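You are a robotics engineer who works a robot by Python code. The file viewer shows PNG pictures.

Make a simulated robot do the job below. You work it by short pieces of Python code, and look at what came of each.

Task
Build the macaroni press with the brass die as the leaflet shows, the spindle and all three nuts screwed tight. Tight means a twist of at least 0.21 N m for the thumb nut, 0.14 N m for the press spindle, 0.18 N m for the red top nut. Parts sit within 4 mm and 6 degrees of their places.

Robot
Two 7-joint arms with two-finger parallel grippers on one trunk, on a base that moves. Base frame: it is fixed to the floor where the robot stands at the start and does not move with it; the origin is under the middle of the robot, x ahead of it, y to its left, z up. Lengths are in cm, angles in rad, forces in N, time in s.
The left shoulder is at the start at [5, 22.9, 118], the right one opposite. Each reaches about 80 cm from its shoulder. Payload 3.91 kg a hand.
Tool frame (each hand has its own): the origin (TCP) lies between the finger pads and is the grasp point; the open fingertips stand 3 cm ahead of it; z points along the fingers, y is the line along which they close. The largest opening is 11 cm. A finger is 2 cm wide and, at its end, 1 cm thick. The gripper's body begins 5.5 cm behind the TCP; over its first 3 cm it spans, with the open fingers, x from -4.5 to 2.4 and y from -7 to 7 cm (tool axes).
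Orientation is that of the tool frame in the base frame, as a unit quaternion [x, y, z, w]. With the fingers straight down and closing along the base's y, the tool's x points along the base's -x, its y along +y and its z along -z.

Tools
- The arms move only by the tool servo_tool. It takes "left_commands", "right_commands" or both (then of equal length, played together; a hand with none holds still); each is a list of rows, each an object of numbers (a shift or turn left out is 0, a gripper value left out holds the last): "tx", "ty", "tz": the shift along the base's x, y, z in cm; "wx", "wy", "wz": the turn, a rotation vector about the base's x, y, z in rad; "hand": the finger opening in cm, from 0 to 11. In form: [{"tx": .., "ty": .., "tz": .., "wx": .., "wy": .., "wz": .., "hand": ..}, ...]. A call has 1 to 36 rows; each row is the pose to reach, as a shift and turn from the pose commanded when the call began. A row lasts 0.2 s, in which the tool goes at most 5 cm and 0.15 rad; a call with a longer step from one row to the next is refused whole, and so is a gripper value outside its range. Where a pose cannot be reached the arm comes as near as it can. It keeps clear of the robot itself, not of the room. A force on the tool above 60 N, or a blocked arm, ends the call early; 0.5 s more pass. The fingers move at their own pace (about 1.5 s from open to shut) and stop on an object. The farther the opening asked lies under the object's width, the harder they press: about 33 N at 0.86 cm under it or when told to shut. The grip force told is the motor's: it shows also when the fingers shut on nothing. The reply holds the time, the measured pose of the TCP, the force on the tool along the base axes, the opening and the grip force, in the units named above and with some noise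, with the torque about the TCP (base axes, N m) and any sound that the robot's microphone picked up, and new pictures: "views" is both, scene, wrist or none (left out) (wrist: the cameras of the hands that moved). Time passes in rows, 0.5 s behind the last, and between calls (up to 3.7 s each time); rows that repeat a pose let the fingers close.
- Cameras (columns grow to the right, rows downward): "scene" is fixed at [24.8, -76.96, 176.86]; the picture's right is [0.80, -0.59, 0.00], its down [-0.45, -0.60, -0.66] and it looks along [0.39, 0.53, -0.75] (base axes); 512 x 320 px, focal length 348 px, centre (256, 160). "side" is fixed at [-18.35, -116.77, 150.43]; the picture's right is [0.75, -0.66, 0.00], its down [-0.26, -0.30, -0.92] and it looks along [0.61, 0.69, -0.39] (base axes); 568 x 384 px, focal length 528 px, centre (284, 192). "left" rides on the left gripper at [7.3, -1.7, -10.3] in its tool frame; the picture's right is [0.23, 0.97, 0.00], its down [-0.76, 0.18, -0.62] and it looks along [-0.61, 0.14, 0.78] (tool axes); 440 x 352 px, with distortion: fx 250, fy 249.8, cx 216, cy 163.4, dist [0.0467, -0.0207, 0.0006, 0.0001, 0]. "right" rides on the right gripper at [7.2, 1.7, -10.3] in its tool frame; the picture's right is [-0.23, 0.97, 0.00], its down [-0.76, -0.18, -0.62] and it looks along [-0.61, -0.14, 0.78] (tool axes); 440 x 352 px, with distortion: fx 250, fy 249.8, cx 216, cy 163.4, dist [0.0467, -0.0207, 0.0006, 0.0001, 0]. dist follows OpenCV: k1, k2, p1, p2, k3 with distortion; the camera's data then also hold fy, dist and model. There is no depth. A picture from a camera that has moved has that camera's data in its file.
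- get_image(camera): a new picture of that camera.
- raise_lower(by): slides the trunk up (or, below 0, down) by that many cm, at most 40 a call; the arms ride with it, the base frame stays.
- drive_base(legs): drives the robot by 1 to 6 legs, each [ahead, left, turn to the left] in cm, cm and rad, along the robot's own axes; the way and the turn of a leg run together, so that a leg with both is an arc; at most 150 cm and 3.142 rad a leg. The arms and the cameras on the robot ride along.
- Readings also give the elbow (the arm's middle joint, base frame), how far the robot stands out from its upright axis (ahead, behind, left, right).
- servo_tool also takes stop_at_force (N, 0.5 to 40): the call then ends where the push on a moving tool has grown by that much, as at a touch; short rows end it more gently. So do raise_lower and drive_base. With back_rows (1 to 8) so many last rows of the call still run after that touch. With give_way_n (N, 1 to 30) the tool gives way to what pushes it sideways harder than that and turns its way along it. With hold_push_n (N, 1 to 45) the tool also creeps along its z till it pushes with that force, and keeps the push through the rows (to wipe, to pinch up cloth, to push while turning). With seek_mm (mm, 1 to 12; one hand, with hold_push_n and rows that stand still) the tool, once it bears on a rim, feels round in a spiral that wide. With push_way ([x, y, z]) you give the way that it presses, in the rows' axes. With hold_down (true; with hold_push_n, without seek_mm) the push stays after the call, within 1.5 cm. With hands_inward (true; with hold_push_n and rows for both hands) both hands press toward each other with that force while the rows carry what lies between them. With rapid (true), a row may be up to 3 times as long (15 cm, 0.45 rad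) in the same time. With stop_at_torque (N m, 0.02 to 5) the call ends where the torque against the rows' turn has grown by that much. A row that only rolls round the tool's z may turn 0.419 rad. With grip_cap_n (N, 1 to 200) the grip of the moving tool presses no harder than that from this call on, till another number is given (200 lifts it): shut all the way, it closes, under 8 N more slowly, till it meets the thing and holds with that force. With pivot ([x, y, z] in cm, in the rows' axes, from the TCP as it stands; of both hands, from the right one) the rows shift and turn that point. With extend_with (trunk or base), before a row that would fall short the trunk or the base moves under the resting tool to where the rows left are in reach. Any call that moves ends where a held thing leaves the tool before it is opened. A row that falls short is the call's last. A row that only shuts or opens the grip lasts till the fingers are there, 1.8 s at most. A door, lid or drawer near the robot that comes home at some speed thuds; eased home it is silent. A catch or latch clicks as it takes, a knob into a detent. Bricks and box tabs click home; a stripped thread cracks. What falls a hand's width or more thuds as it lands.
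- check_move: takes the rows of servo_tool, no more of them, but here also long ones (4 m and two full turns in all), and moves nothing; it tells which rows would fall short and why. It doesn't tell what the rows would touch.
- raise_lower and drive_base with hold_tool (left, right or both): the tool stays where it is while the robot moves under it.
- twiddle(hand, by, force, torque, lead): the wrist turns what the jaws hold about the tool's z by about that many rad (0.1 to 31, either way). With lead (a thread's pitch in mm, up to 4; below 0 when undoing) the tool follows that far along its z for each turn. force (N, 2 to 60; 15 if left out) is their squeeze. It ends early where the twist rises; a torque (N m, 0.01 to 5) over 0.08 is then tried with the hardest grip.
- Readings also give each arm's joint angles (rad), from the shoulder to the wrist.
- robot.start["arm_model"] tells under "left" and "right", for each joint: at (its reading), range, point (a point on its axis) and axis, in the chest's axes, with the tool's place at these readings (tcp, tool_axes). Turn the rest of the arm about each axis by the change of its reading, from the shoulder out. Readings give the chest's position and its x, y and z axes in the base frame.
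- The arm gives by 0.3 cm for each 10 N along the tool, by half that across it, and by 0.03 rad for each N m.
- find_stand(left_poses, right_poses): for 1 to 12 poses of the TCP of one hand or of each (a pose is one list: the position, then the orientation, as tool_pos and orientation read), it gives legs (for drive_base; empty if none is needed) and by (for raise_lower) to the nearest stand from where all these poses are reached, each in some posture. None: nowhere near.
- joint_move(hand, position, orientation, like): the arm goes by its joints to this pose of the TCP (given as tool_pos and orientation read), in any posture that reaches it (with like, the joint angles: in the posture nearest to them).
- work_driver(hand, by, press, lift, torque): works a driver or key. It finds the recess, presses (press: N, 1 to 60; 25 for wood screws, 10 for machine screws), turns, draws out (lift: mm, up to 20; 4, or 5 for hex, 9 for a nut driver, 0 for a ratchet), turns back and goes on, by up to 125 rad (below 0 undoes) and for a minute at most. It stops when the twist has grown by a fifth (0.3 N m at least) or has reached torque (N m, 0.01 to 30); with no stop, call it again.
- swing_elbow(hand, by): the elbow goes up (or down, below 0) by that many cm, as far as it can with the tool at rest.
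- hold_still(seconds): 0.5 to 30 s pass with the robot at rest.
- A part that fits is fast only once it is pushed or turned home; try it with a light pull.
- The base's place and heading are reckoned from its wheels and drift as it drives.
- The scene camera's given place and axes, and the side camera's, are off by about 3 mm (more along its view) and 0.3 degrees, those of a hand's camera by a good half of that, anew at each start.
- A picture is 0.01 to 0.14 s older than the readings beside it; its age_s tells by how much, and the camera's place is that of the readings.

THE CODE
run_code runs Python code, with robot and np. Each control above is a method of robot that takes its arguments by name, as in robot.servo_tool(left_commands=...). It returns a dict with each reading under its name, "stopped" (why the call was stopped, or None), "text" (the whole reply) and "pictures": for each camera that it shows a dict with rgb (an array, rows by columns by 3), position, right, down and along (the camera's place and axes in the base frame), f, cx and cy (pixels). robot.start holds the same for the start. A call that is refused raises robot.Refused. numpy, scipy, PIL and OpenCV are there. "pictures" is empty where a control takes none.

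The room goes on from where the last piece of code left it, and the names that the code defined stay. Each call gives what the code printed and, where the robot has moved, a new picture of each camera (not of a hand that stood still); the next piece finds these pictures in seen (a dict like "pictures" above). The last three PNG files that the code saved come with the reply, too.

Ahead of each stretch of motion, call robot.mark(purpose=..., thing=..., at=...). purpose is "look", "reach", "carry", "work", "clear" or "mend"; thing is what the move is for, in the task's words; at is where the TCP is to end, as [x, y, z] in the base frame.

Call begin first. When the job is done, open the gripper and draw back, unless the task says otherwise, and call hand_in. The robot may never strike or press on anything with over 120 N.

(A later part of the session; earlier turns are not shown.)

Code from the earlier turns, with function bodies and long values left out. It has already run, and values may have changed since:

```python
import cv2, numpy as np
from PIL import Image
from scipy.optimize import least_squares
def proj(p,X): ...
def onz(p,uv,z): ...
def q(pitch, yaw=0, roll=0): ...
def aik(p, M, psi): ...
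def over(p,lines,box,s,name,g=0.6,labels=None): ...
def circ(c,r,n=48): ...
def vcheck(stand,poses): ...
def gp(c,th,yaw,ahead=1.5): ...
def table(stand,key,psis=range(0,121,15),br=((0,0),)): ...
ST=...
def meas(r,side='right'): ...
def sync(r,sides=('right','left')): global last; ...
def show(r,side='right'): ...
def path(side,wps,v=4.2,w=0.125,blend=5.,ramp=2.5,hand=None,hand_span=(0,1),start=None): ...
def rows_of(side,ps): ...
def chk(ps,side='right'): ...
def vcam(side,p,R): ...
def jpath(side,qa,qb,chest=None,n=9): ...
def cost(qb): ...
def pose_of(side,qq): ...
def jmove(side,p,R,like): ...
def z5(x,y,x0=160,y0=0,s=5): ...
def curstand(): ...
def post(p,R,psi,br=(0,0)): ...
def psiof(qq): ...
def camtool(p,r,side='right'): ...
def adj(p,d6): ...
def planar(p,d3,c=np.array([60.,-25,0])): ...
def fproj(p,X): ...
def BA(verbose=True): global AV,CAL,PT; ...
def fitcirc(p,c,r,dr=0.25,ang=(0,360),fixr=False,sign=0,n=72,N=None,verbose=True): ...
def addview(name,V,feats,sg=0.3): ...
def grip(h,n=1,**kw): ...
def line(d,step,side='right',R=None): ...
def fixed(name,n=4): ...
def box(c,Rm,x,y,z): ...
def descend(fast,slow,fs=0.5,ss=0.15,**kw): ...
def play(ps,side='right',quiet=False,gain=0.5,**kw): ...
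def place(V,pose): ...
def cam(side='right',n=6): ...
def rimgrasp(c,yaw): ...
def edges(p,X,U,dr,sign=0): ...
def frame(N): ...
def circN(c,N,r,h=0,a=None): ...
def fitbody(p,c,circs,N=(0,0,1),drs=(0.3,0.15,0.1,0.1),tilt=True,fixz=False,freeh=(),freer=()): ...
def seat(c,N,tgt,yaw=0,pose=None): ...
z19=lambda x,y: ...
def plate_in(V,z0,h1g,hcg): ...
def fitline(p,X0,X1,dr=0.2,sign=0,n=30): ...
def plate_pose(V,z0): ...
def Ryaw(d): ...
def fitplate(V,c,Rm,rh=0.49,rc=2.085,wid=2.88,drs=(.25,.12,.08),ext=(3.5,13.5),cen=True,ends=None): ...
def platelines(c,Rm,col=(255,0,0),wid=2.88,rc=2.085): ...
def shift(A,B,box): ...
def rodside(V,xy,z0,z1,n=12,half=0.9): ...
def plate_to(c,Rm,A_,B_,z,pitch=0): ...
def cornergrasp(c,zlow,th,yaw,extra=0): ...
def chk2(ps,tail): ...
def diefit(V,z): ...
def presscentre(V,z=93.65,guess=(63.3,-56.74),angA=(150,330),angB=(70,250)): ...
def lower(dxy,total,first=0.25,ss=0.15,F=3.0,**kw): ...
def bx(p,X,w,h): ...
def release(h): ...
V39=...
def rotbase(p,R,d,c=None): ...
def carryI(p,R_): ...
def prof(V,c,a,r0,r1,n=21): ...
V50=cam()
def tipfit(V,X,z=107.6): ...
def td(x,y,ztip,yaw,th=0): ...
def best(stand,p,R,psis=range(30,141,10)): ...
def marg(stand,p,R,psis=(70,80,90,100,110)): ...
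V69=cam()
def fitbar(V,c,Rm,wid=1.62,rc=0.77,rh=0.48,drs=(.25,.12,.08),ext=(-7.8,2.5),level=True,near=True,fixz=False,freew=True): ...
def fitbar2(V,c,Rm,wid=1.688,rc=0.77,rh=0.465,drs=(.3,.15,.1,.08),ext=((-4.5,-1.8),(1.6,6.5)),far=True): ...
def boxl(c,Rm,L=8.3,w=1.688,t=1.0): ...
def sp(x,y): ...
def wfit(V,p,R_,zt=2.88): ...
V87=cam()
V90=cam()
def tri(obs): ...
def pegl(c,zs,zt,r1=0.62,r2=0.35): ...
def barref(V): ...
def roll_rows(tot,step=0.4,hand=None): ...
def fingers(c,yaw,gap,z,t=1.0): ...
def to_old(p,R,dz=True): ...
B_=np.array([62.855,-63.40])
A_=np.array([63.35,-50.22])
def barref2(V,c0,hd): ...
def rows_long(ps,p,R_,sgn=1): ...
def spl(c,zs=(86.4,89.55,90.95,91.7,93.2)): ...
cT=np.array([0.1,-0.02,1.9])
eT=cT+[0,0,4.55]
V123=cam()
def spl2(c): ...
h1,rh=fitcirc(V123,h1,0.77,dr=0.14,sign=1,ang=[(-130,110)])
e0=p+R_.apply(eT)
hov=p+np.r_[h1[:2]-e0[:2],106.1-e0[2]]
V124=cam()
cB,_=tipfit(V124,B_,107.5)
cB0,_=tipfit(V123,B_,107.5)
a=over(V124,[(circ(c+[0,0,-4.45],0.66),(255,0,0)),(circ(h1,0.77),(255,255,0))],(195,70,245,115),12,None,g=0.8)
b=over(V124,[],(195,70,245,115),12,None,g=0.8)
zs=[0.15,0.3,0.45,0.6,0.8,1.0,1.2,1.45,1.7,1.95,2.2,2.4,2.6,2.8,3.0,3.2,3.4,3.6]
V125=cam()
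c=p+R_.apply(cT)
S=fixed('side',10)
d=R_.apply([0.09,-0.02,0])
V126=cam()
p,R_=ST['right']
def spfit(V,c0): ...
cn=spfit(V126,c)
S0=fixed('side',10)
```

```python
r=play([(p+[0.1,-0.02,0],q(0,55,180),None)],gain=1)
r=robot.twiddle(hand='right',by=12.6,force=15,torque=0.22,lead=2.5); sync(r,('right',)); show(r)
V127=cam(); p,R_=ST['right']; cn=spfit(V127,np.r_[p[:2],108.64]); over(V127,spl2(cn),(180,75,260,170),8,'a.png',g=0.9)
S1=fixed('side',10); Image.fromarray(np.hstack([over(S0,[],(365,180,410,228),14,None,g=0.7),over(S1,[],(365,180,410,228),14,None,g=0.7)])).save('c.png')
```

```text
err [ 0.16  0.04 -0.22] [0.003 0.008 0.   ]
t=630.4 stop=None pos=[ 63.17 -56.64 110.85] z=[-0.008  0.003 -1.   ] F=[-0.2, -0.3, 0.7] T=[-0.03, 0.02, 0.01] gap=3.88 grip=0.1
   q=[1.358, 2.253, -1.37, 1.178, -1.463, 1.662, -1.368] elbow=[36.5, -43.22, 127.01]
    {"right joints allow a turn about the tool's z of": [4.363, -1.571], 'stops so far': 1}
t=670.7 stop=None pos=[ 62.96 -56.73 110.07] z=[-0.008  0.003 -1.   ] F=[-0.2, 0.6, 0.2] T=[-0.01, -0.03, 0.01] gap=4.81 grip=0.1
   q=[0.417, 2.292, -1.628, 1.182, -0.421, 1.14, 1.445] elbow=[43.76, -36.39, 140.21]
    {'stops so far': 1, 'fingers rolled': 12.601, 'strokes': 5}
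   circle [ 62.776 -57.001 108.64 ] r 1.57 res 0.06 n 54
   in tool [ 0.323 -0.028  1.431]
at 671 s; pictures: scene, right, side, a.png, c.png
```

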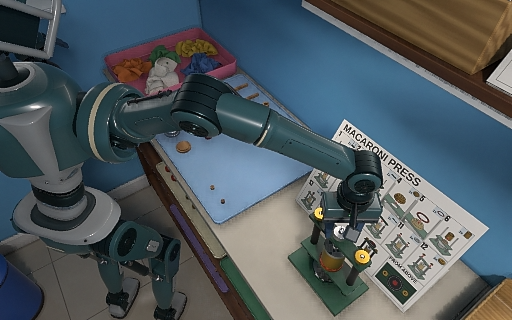

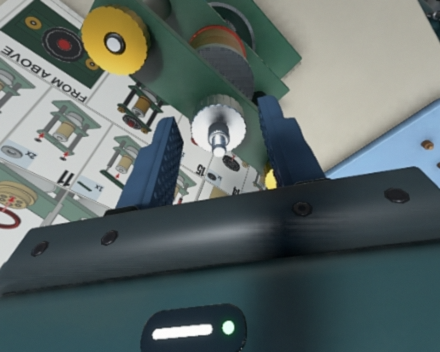

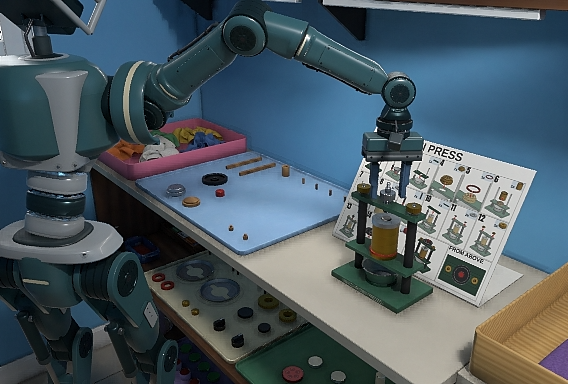

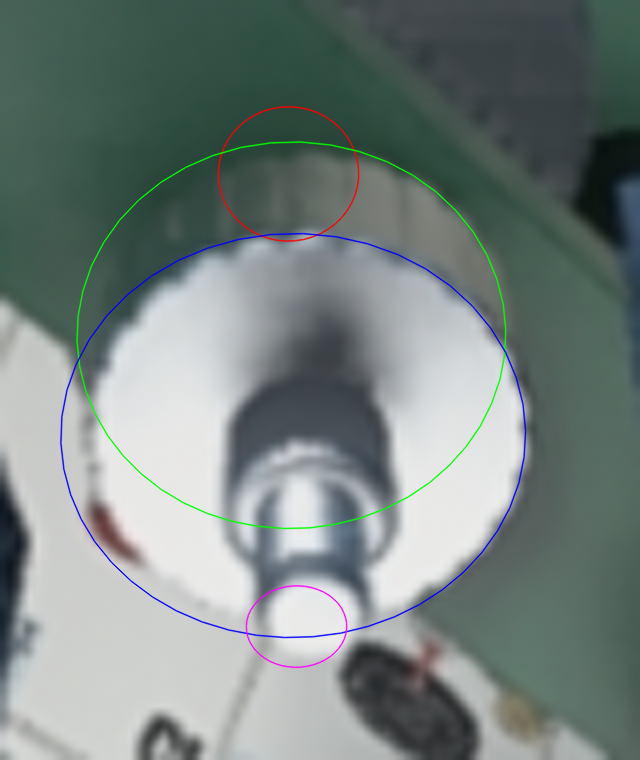

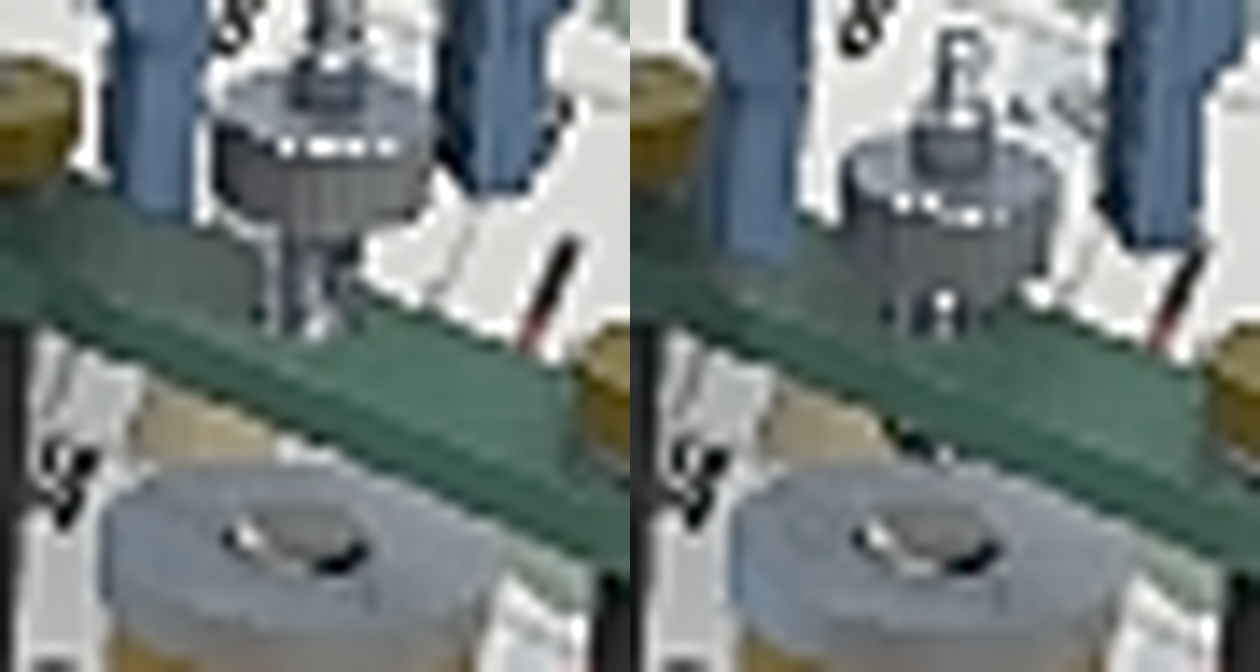

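```python
r=robot.twiddle(hand='right',by=15.7,force=15,torque=0.22,lead=4); sync(r,('right',)); show(r)
V128=cam(); p,R_=ST['right']; cn=spfit(V128,np.r_[p[:2],p[2]-1.9]); over(V128,spl2(cn),(180,75,260,170),8,'a.png',g=0.9)
S2=fixed('side',10); Image.fromarray(np.hstack([over(S1,[],(365,180,410,228),14,None,g=0.7),over(S2,[],(365,180,410,228),14,None,g=0.7)])).save('c.png')
```

```text
t=727.7 stop=the twist at the wrist rose to the torque asked for pos=[ 63.01 -56.66 109.07] z=[-0.002  0.004 -1.   ] F=[0.0, 0.0, -0.2] T=[0.0, 0.01, 0.02] gap=4.81 grip=0.0
   q=[0.384, 2.278, -1.655, 1.192, -0.361, 1.098, 0.391] elbow=[44.51, -36.34, 140.42]
    {'stops so far': 1, 'fingers rolled': 12.287, 'strokes': 7}
   circle [ 63.024 -56.727 107.17 ] r 1.57 res 0.022 n 54
   in tool [0.076 0.01  1.9  ]
at 728 s; pictures: scene, right, side, a.png, c.png
```

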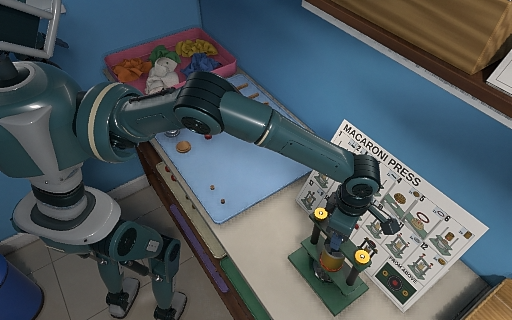

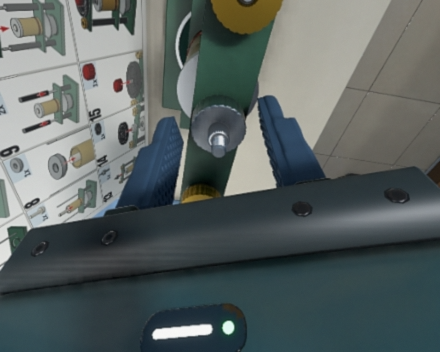

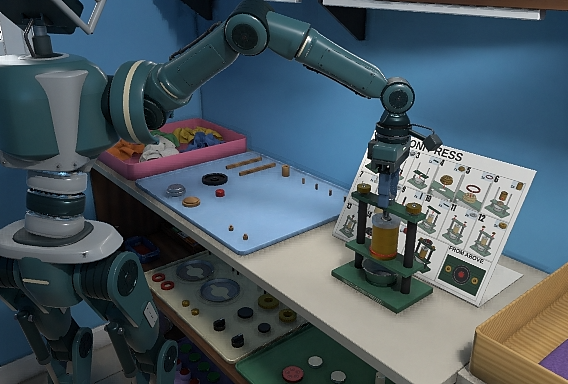

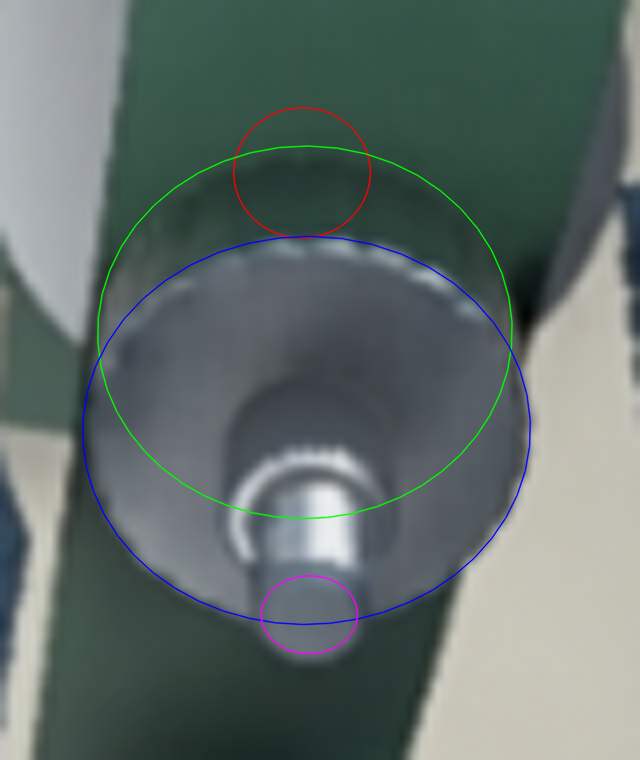

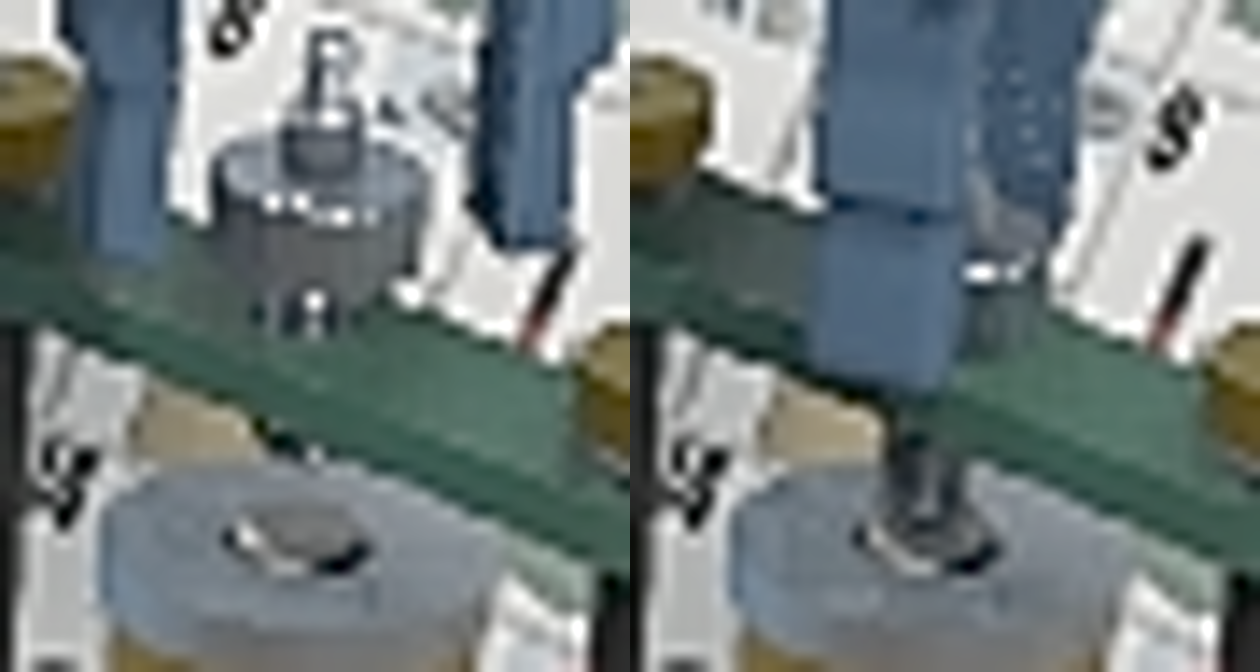

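```python
HW=np.array([70.4,17.45,87.3])
cands=[n for n in globals() if n.startswith('V') and n[1:2].isdigit() and isinstance(globals()[n],dict) and 'position' in globals()[n] and (lambda u:25<u[0]<415 and 15<u[1]<170)(proj(globals()[n],HW))]
print([(n,round(np.linalg.norm(globals()[n]['position']-HW))) for n in cands])
u=proj(V50,HW).astype(int)
a=over(V50,[],(u[0]-40,u[1]-40,u[0]+40,u[1]+40),9,None,g=0.5); b=over(V87,[],(10,0,190,80),4,None,g=0.5)
Image.fromarray(a).save('a.png'); Image.fromarray(b).save('b.png')
over(S2,[],(195,165,235,200),22,'c.png',g=0.5);
```

```text
[('V39', 24), ('V50', 46)]
at 728 s; pictures: a.png, b.png, c.png
```

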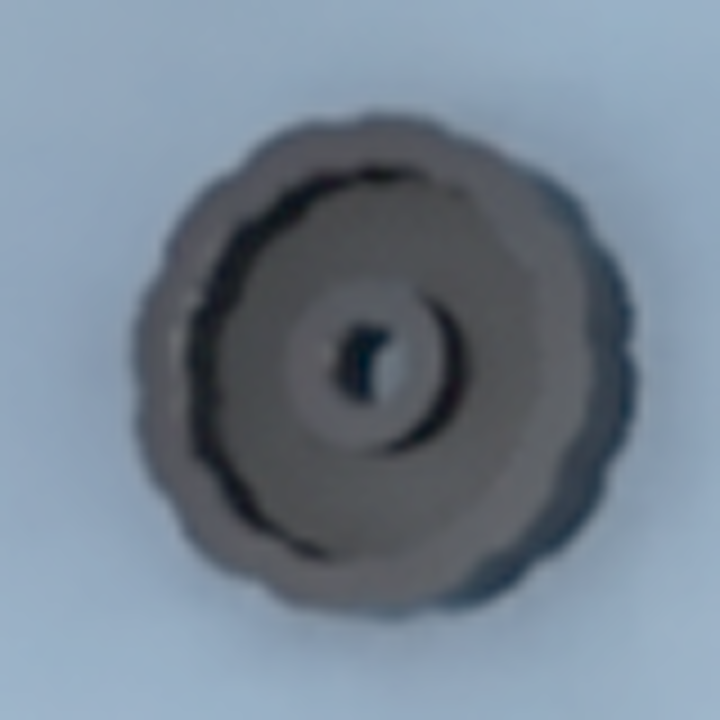

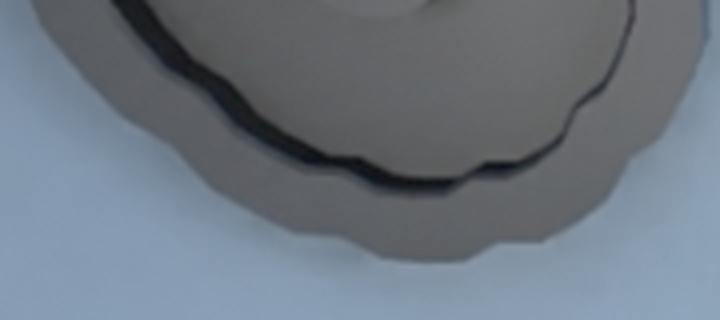

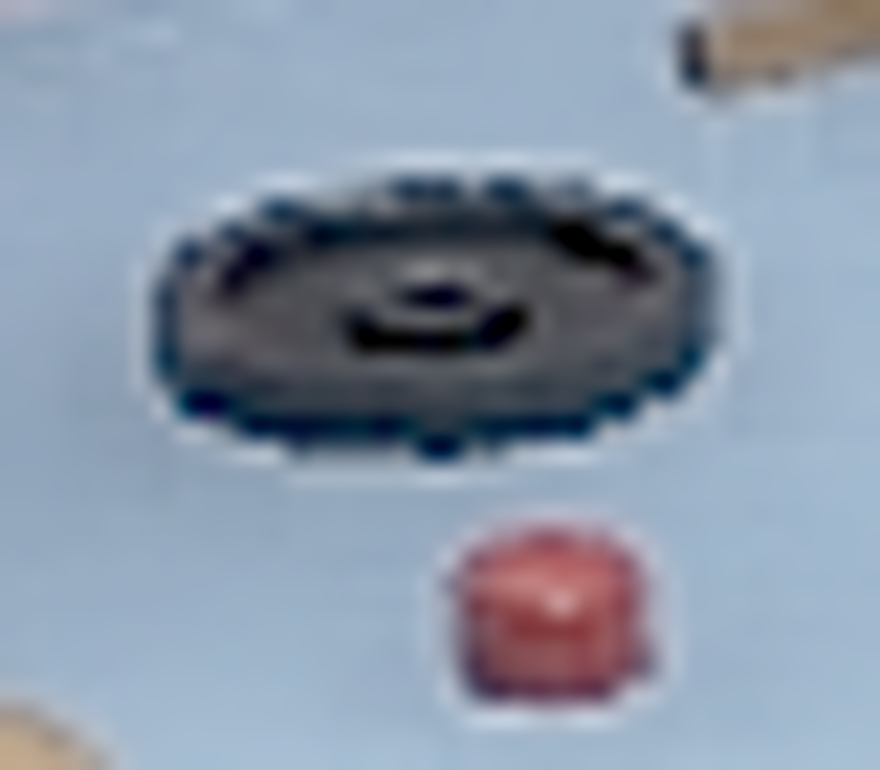

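```python
def hwl(c,zt=87.4): return [(circ(np.r_[c[:2],z],r_),col) for z,r_,col in ((zt,4.0,(255,0,0)),(zt,3.15,(255,255,0)),(zt,1.3,(0,255,0)),(zt,0.65,(0,255,255)),(86.42,4.0,(255,0,255)))]
ims=[]
for V,s,hw in ((V50,9,40),(V39,5,72)):
    u=proj(V,HW).astype(int); x0,y0=max(0,u[0]-hw),max(0,u[1]-hw); ims.append(over(V,hwl(HW),(x0,y0,x0+2*hw,y0+2*hw),s,None,g=0.5))
Image.fromarray(np.hstack(ims)).save('a.png')
p,R_=ST['right']; hd=np.degrees(np.arctan2(R_.as_matrix()[1,0],R_.as_matrix()[0,0])); print(hd)
for yaw in (80,60):
    RW=q(0,yaw,180); gH=np.r_[70.3,17.25,89.62]; preH=gH+[0,0,4.5]
    ps=path('right',[(p+[0,0,4.5],q(0,hd+10,180)),(np.array([64,-28,112.]),q(0,0,180)),(preH+[-1,-5,5],q(0,yaw-8,180)),(preH,RW)],w=0.135,blend=[1.5,10,4],hand=9.4,hand_span=(0.35,1))
    print(yaw,len(ps),chk2(ps,[(gH,RW),(gH+[0,0,4.5],RW)]))
```

```text
-68.81054601412085
80 24 every row is in reach
60 23 every row is in reach
at 728 s; pictures: scene, side, a.png
```

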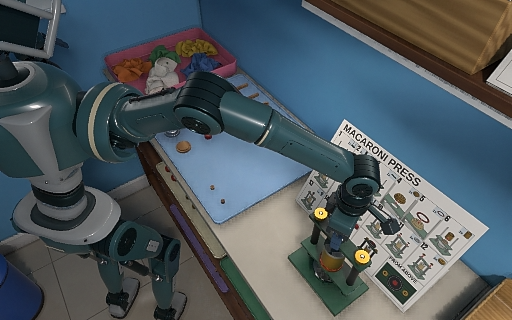

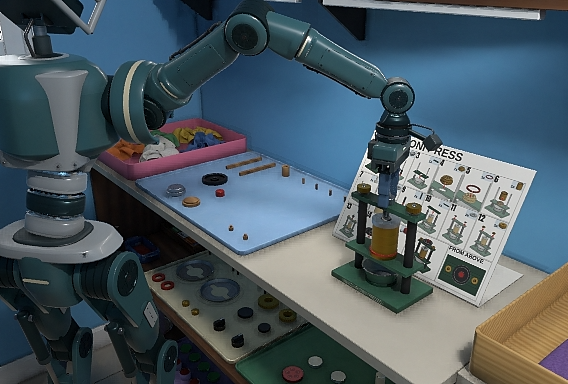

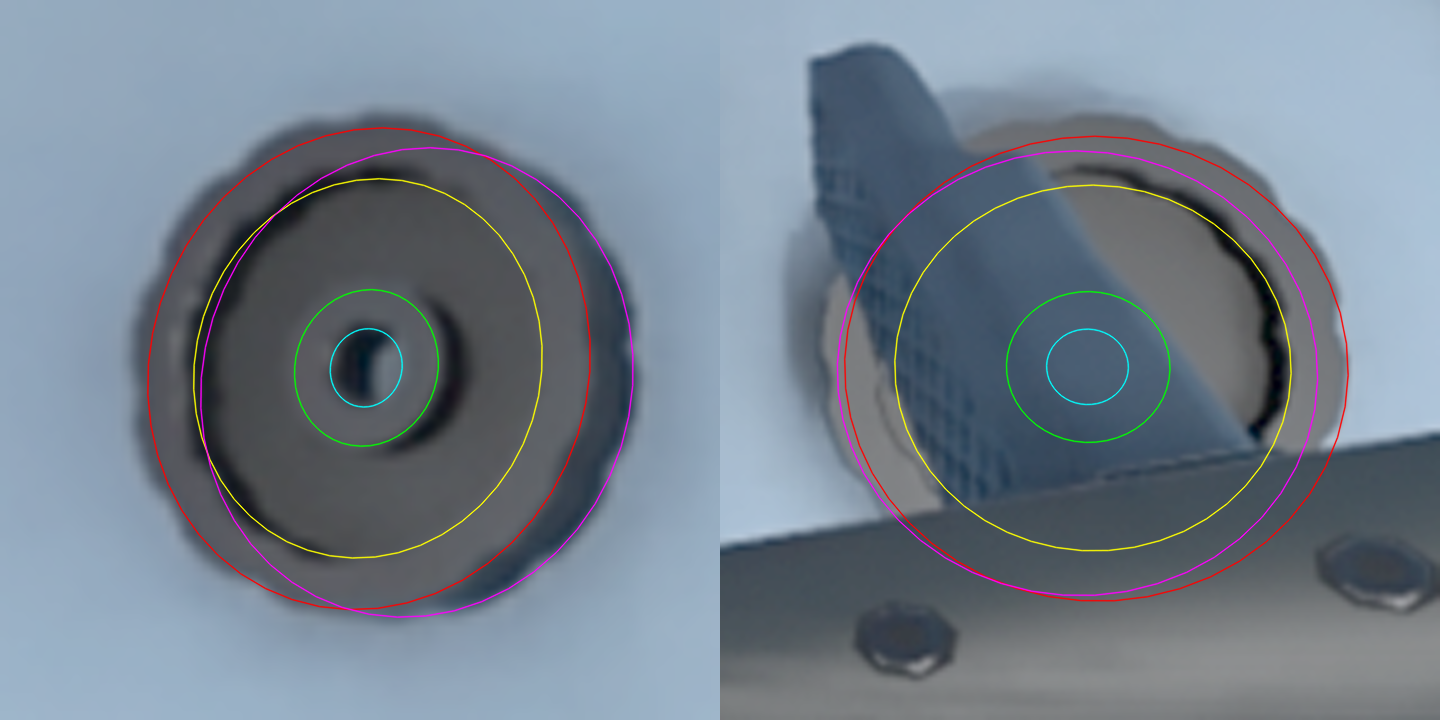

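```python
RW=q(0,60,180); gH=np.r_[70.3,17.3,89.62]; preH=gH+[0,0,3.2]
ps=path('right',[(p+[0,0,4.8],q(0,hd+10,180)),(np.array([64,-28,112.]),q(0,0,180)),(preH+[-1,-5,5],q(0,52,180)),(preH,RW)],w=0.135,blend=[1.2,10,4],hand=9.6,hand_span=(0.35,1))
t=chk2(ps,[(gH,RW),(gH+[0,0,4.5],RW)]); assert 'every' in t
robot.mark(purpose='reach',thing='black handwheel',at=[float(a) for a in gH])
r=play(ps); V129=cam(); p,R_=ST['right']
co,ro=fitcirc(V129,np.r_[gH[:2],87.4],4.1,dr=0.45,ang=[(170,330)],fixr=True)
ch,rh=fitcirc(V129,co,0.66,dr=0.25,ang=[(170,320)],sign=1,fixr=True)
def hwl(c): return [(circ(c+[0,0,z],r_),col) for z,r_,col in ((0,4.15,(255,0,0)),(0,1.38,(0,255,0)),(0,0.66,(0,255,255)),(-1.0,4.15,(255,0,255)))]
over(V129,hwl(ch),(130,20,310,185),6,'a.png',g=0.5); over(V129,[],(190,75,250,135),12,'b.png',g=0.45)
S=fixed('side',10); over(S,[],(345,175,435,230),13,'c.png',g=0.7);
```

```text
err [-0.22 -0.03 -0.  ] [-0.003  0.001  0.006]
t=733.0 stop=None pos=[70.08 17.27 92.82] z=[-0.001 -0.003 -1.   ] F=[0.4, -0.2, 0.7] T=[-0.03, -0.02, 0.0] gap=9.56 grip=0.1
   q=[1.0, 0.621, -1.072, 1.511, -2.037, 1.676, 0.347] elbow=[63.11, -11.6, 109.81]
    {"right joints allow a turn about the tool's z of": [2.967, -3.316], 'stops so far': 1}
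   circle [70.241 17.412 87.4  ] r 4.1 res 0.033 n 32
   circle [70.27  17.495 87.4  ] r 0.66 res 0.017 n 30
at 733 s; pictures: scene, right, side, a.png, b.png, c.png
```

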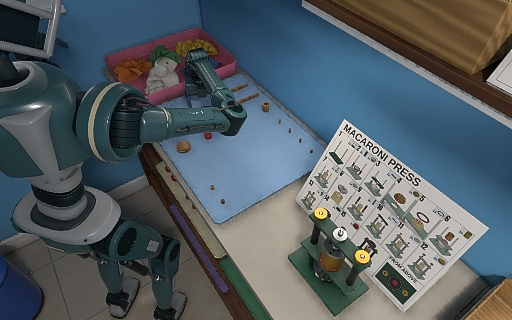

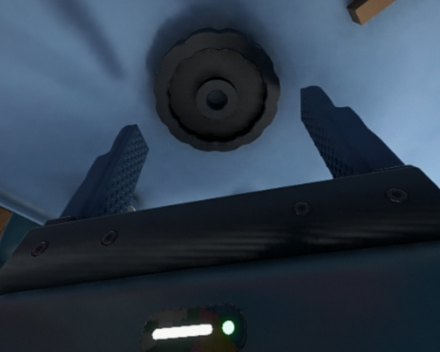

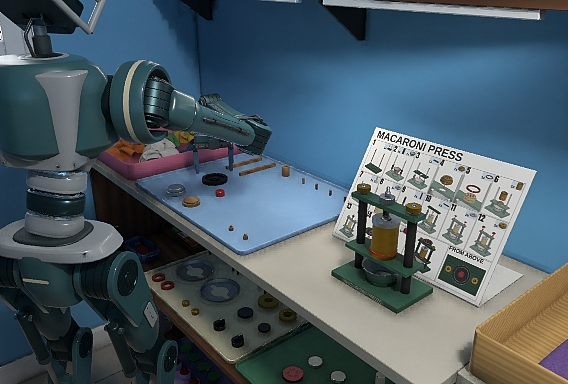

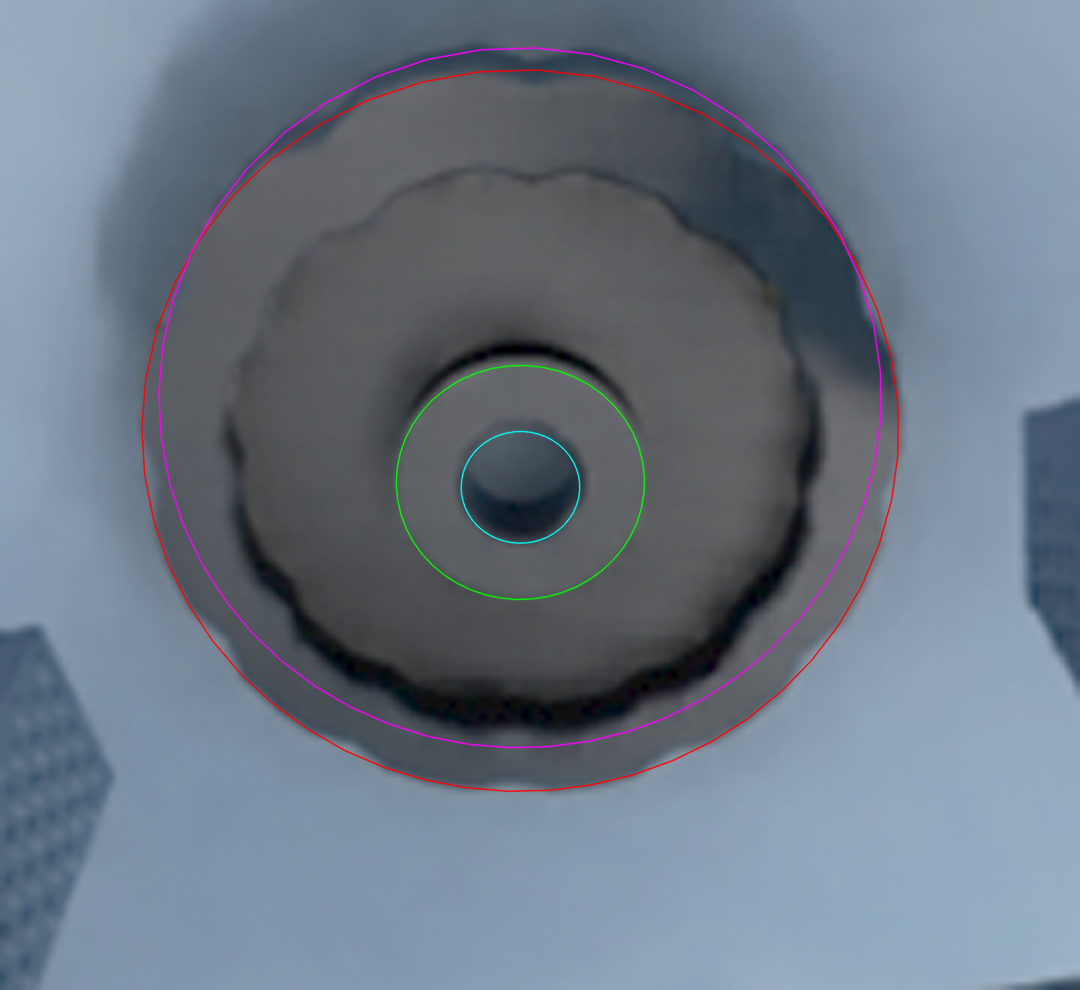

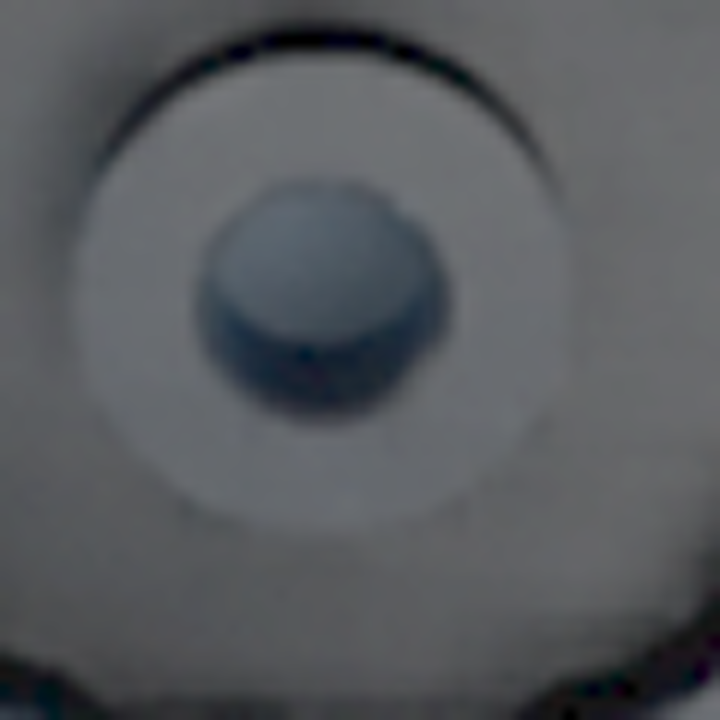

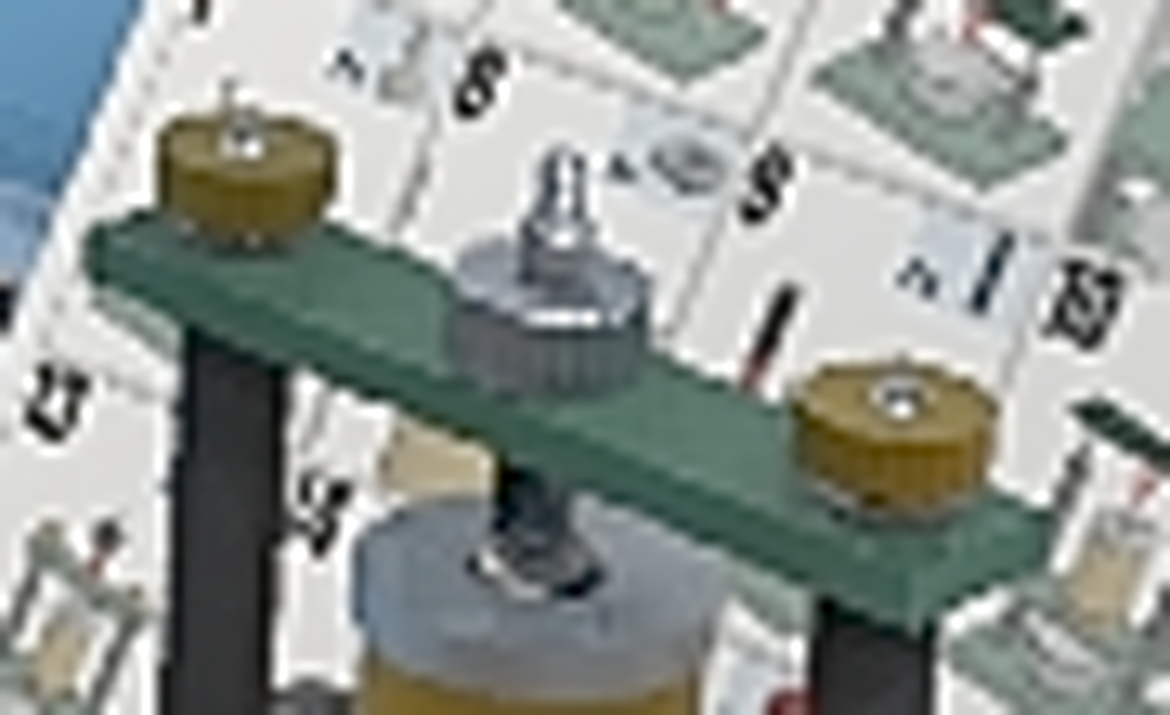

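```python
g2=np.r_[70.28,17.52,89.62]
ps=path('right',[(g2+[0,0,0.6],RW)],v=1.5,hand=9.2); r=play(ps)
p,R_=ST['right']; r=play([(p+(g2-p)*k,RW,None) for k in (0.4,0.75,1)],stop_at_force=4)
r=grip(7.5); V130=cam(); p,R_=ST['right']
ch,rh=fitcirc(V130,np.r_[p[:2],87.38],0.7,dr=0.25,ang=[(170,320)],sign=1,fixr=True); chub,_=fitcirc(V130,ch,1.41,dr=0.15,ang=[(20,100)],sign=-1,fixr=True); cT=R_.inv().apply(ch-p); print(cT,R_.inv().apply(chub-p))
over(V130,hwl(ch),(120,30,320,210),5,'a.png',g=0.5);
```

```text
err [ 0.16 -0.05  0.22] [-0.003  0.001 -0.004]
t=734.3 stop=None pos=[70.44 17.47 90.44] z=[-0.001 -0.003 -1.   ] F=[0.2, 0.1, -0.3] T=[-0.02, 0.0, 0.01] gap=9.19 grip=0.0
   q=[0.97, 0.602, -1.093, 1.464, -2.065, 1.621, 0.335] elbow=[63.04, -11.73, 108.94]
    {"right joints allow a turn about the tool's z of": [3.142, -3.316], 'stops so far': 1}
   err [ 0.15 -0.04  0.03] [-0.003  0.001 -0.004]
t=735.3 stop=None pos=[70.43 17.48 89.65] z=[-0.001 -0.003 -1.   ] F=[-0.3, 0.0, 0.1] T=[0.03, 0.02, 0.02] gap=9.19 grip=0.1
   q=[0.962, 0.599, -1.098, 1.456, -2.072, 1.606, 0.333] elbow=[62.9, -11.42, 108.67]
    {"right joints allow a turn about the tool's z of": [3.142, -3.316], 'stops so far': 1}
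t=735.9 stop=None pos=[70.4  17.48 89.64] z=[ 0.005  0.003 -1.   ] F=[0.2, 0.2, -0.2] T=[-0.01, -0.02, 0.0] gap=8.33 grip=27.0
   q=[0.958, 0.604, -1.096, 1.464, -2.077, 1.599, 0.337] elbow=[62.78, -11.63, 108.79]
    {"right joints allow a turn about the tool's z of": [3.142, -3.316], 'stops so far': 1}
   circle [70.326 17.453 87.38 ] r 0.7 res 0.009 n 30
   circle [70.333 17.472 87.38 ] r 1.41 res 0.003 n 16
[-0.052 -0.002  2.255] [-0.032 -0.006  2.255]
at 736 s; pictures: scene, right, side, a.png
```

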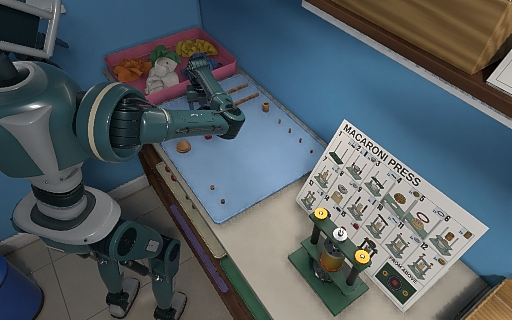

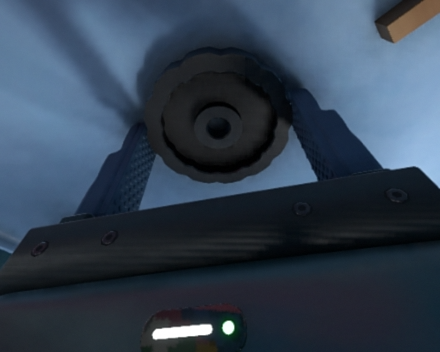

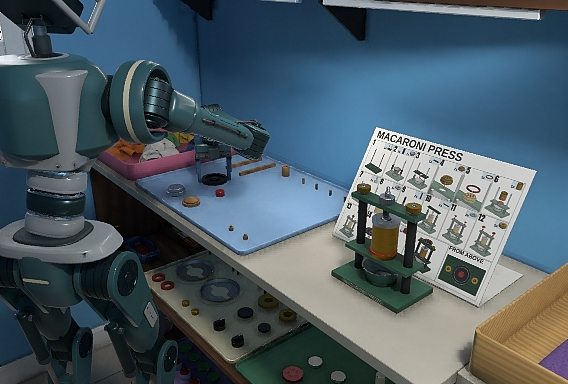

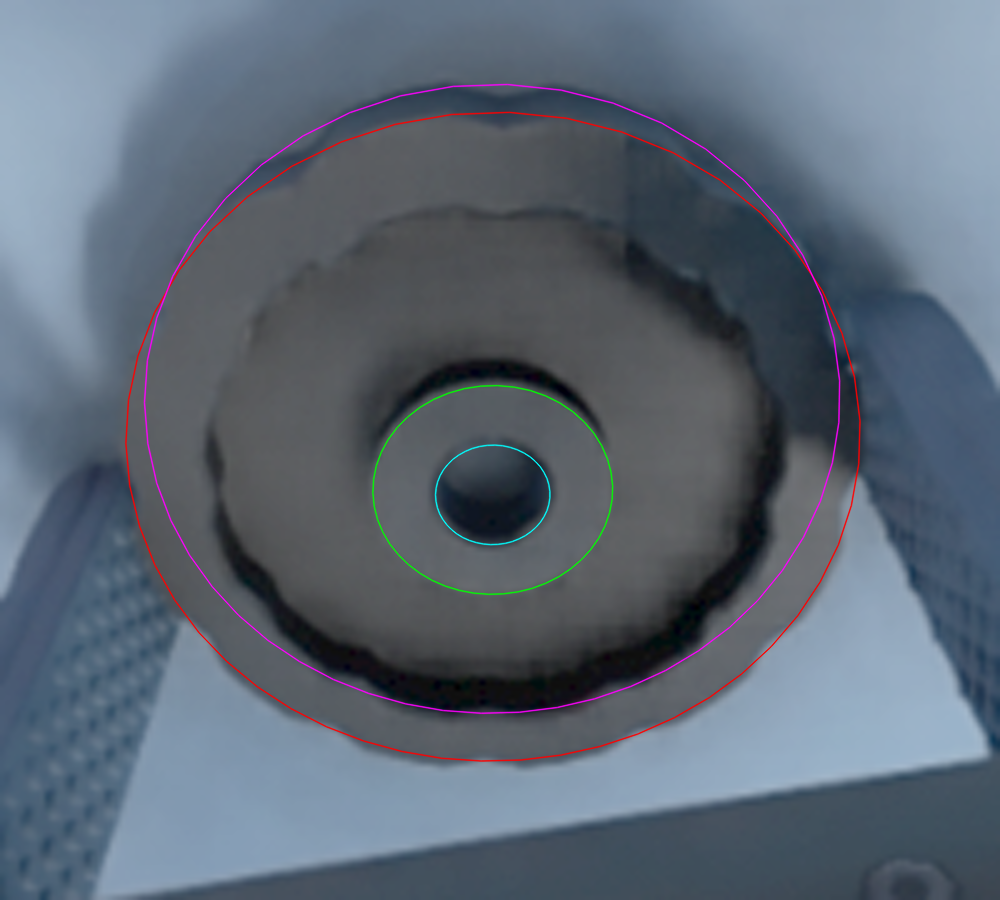

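```python
cT=np.array([-0.04,0.0,2.25]); bT=cT+[0,0,0.97]; RP=q(0,55,180); CEN=np.array([63.02,-56.72])
hov=np.r_[CEN,109.22+0.45]-RP.apply(bT); low=np.r_[CEN,107.17]-RP.apply(bT)
ps=[(p+[0,0,z],R_,None) for z in (0.25,0.8)]+path('right',[(p+[0,0,6],R_),(np.array([64,-28,112.5]),q(0,57,180)),(hov+[0,5,1.2],RP),(hov,RP)],v=3.0,w=0.08,blend=[4,12,3],ramp=3,start=(p+[0,0,0.8],R_))
t=chk2(ps,[(low,RP)]); print(len(ps),t); assert 'every' in t
robot.mark(purpose='carry',thing='black handwheel onto the spindle',at=[float(a) for a in low])
r=play(ps); V131=cam(); p,R_=ST['right']; c=p+R_.apply(cT); print(c)
ch,rh=fitcirc(V131,c,0.7,dr=0.2,ang=[(170,320)],sign=1,fixr=True); print(R_.inv().apply(ch-p))
def nutfit(V,X):
    d=np.array(X[:2])-V['position'][:2]; a=np.degrees(np.arctan2(d[1],d[0]))
    c,_=fitcirc(V,np.r_[X[:2],107.2],1.49,dr=0.3,fixr=True,verbose=False); return c
nA0=nutfit(V126,A_); nA=nutfit(V131,A_); print(nA0,nA,'stub now',np.array([63.028,-56.67])+(nA-nA0)[:2])
over(V131,hwl(c)+[(circ(nA,1.49),(255,255,0)),(circ(np.r_[CEN,109.22],0.3),(255,255,0))],(80,0,320,200),5,'a.png',g=0.55);
```

```text
33 every row is in reach
t=738.6 stop=stopped in row 12 (right hand): the held thing left the tool; the commanded pose is now the measured one pos=[ 68.25   3.09 100.86] z=[ 0.008  0.002 -1.   ] F=[0.0, -0.6, -0.2] T=[-0.01, -0.01, -0.02] gap=7.48 grip=0.1
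   q=[0.925, 1.107, -0.902, 2.004, -1.796, 1.749, 0.394] elbow=[61.9, -26.01, 115.07]
    {"right joints allow a turn about the tool's z of": [2.618, -3.316], 'stops so far': 1, 'stopped in row 12 (right hand)': 'the held thing left the tool; the commanded pose is now the measured one'}
[68.247  3.061 98.61 ]
   circle [68.235  3.112 98.61 ] r 0.7 res 0.042 n 30
[-0.003 -0.037  2.25 ]
[ 63.29  -50.142 107.2  ] [ 63.341 -50.281 107.2  ] stub now [ 63.079 -56.81 ]
at 739 s; pictures: scene, right, side, a.png
```

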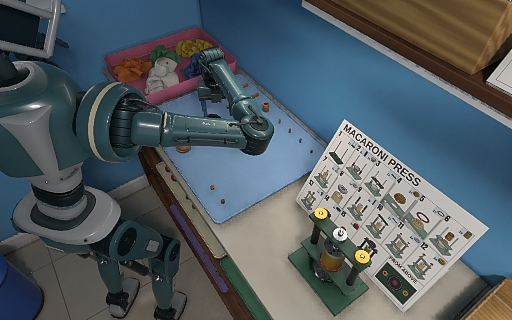

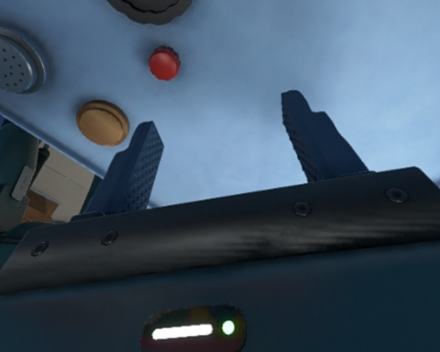

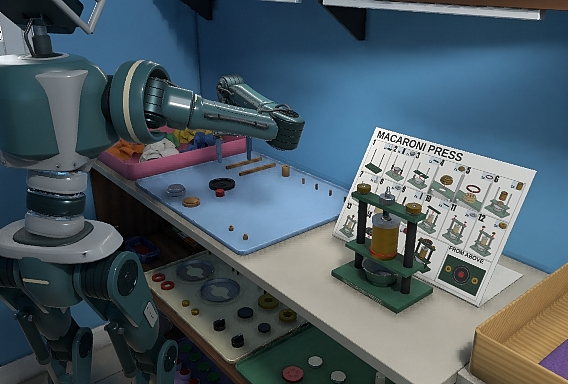

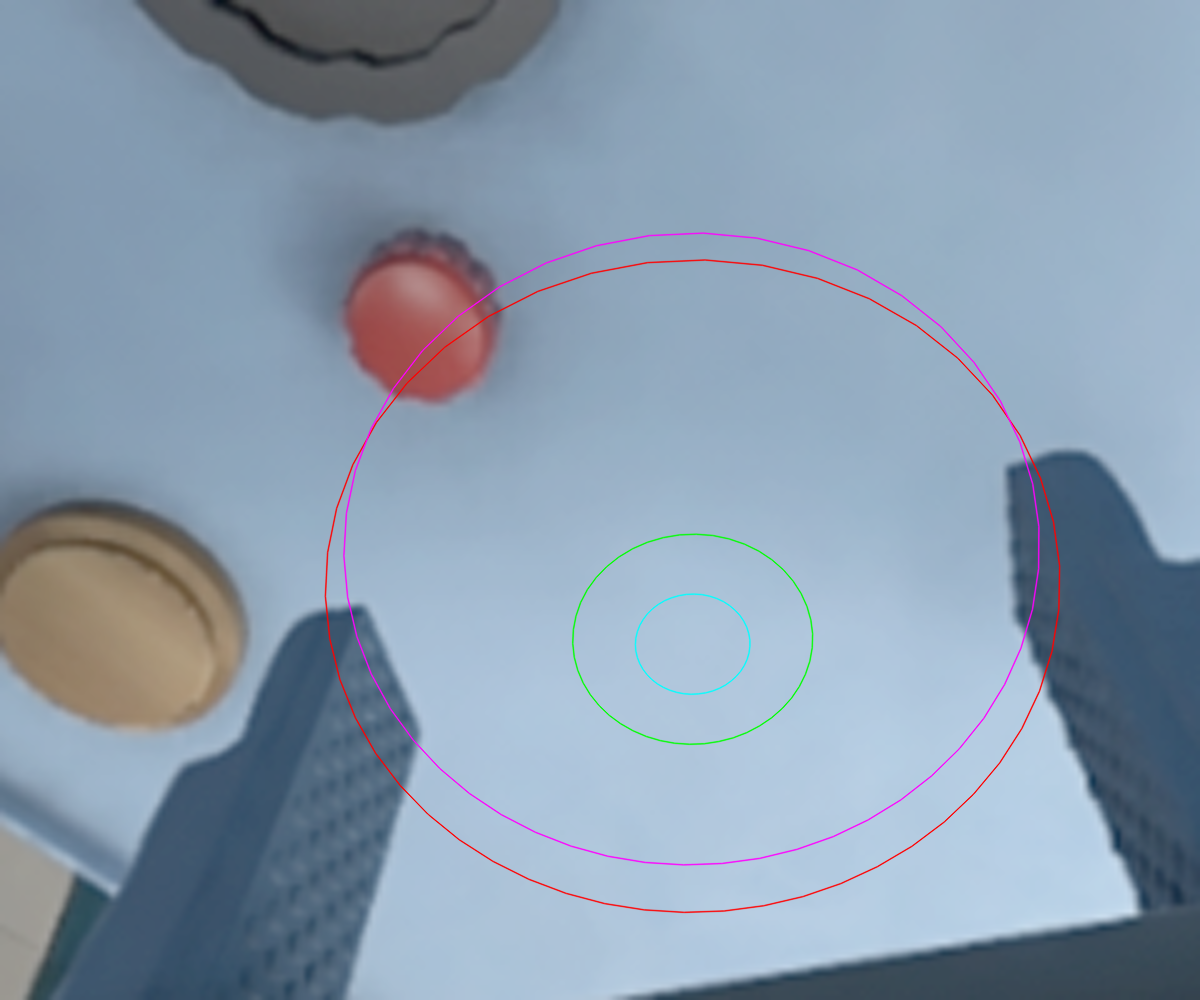

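```python
S=fixed('side',10); Sc=fixed('scene',10)
pts=[onz(V131,z5(x,y,80,0,5),87.38)[:2] for x,y in ((165,28),(280,110),(390,123),(505,80),(555,20))]
o=least_squares(lambda c:[np.linalg.norm(q_-c)-4.15 for q_ in pts],[69.5,13]); HW=np.r_[o.x,87.38]; print(HW,o.fun)
rn0=onz(V131,z5(420,328,80,0,5),88.2); print('red nut',rn0)
# the round wooden stand
for z in (87.0,87.3,87.6):
    print(z,[fitcirc(V,onz(V,np.array(u),z),2.3,dr=0.3,ang=[(-40,80)],verbose=False,fixr=True)[0].round(2) for V,u in ((V69,[68.,137.]),(V131,[100.,127.]),(V90,[75.,164.]))])
def dl(c,zt=87.3,zb=86.9): return [(circ(np.r_[c[:2],zt],2.3),(255,0,0)),(circ(np.r_[c[:2],zb],2.85),(0,255,0)),(circ(np.r_[c[:2],86.42],2.85),(0,0,255))]
D0=onz(V131,np.array([100.,127.]),87.3); print(D0)
a=over(V131,dl(D0),(65,90,140,155),8,None,g=0.8); b=over(V69,dl(D0+[0.1,0.15,0]),(35,100,110,165),8,None,g=0.8); Image.fromarray(np.hstack([a,b])).save('a.png')
over(S,dl(D0)+hwl(HW)[:1],(160,170,245,215),14,'b.png',g=0.7);
```

```text
[69.655 12.148 87.38 ] [-0.014  0.035 -0.036  0.022 -0.009]
red nut [65.121  6.603 88.2  ]
87.0 [array([55.05,  7.69, 87.  ]), array([54.44,  6.99, 87.  ]), array([54.54,  7.37, 87.  ])]
87.3 [array([55.27,  7.38, 87.3 ]), array([54.65,  6.99, 87.3 ]), array([54.7 ,  7.11, 87.3 ])]
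87.6 [array([55.19,  7.31, 87.6 ]), array([55.11,  7.06, 87.6 ]), array([54.85,  6.84, 87.6 ])]
[54.785  7.135 87.3  ]
at 739 s; pictures: a.png, b.png
```

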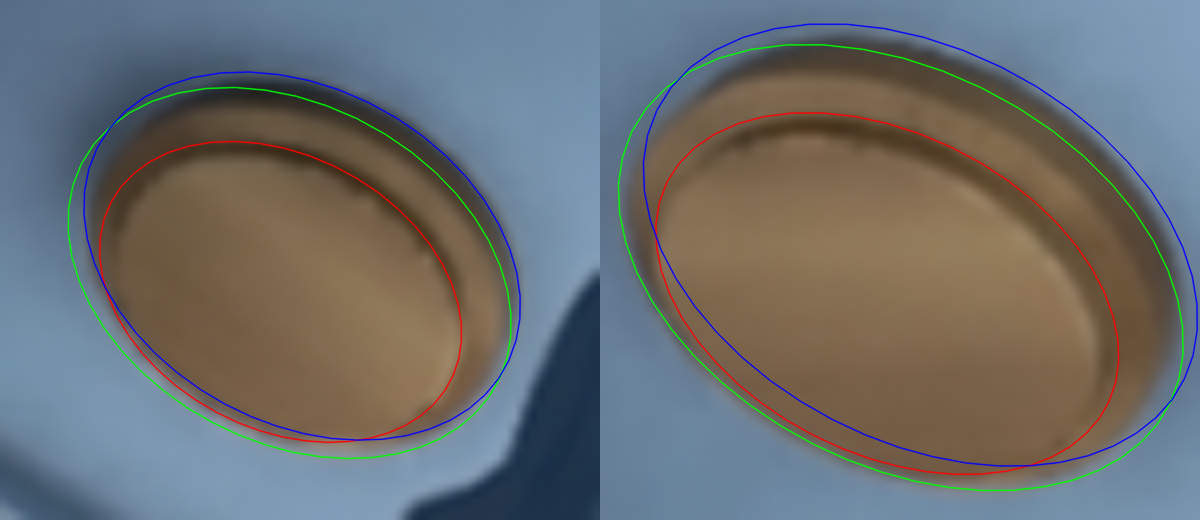

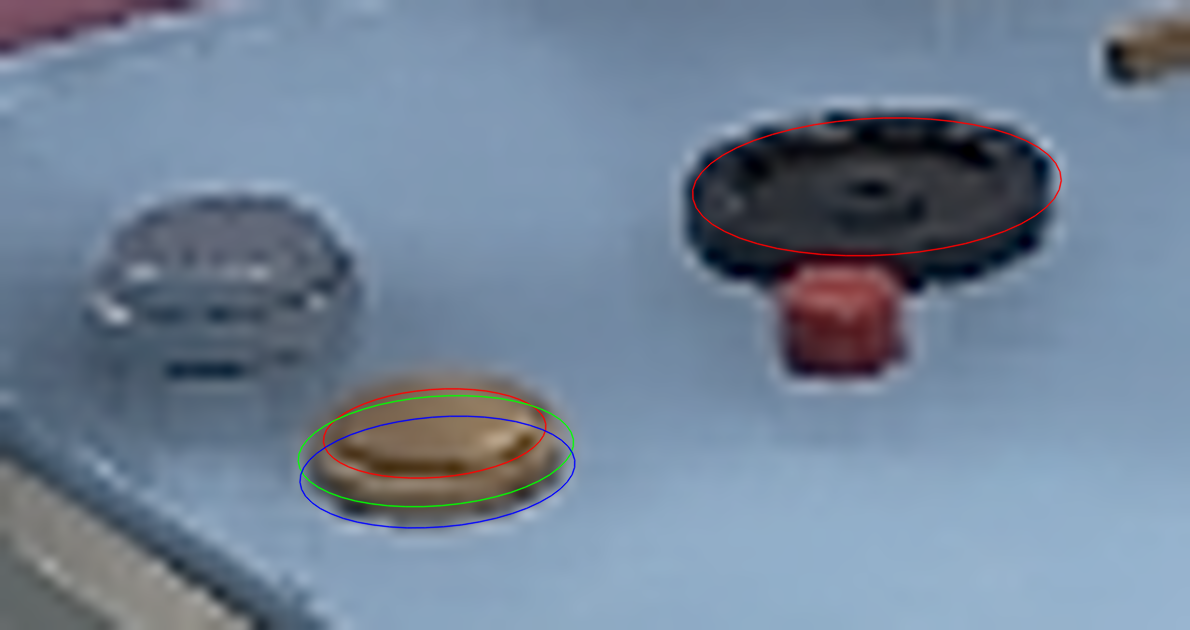

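```python
print(ST['right'][0], ST['right'][1].as_quat())
```

```text
[ 68.25   3.09 100.86] [0.869 0.495 0.004 0.001]
at 739 s; pictures: none, as the robot has not moved
```

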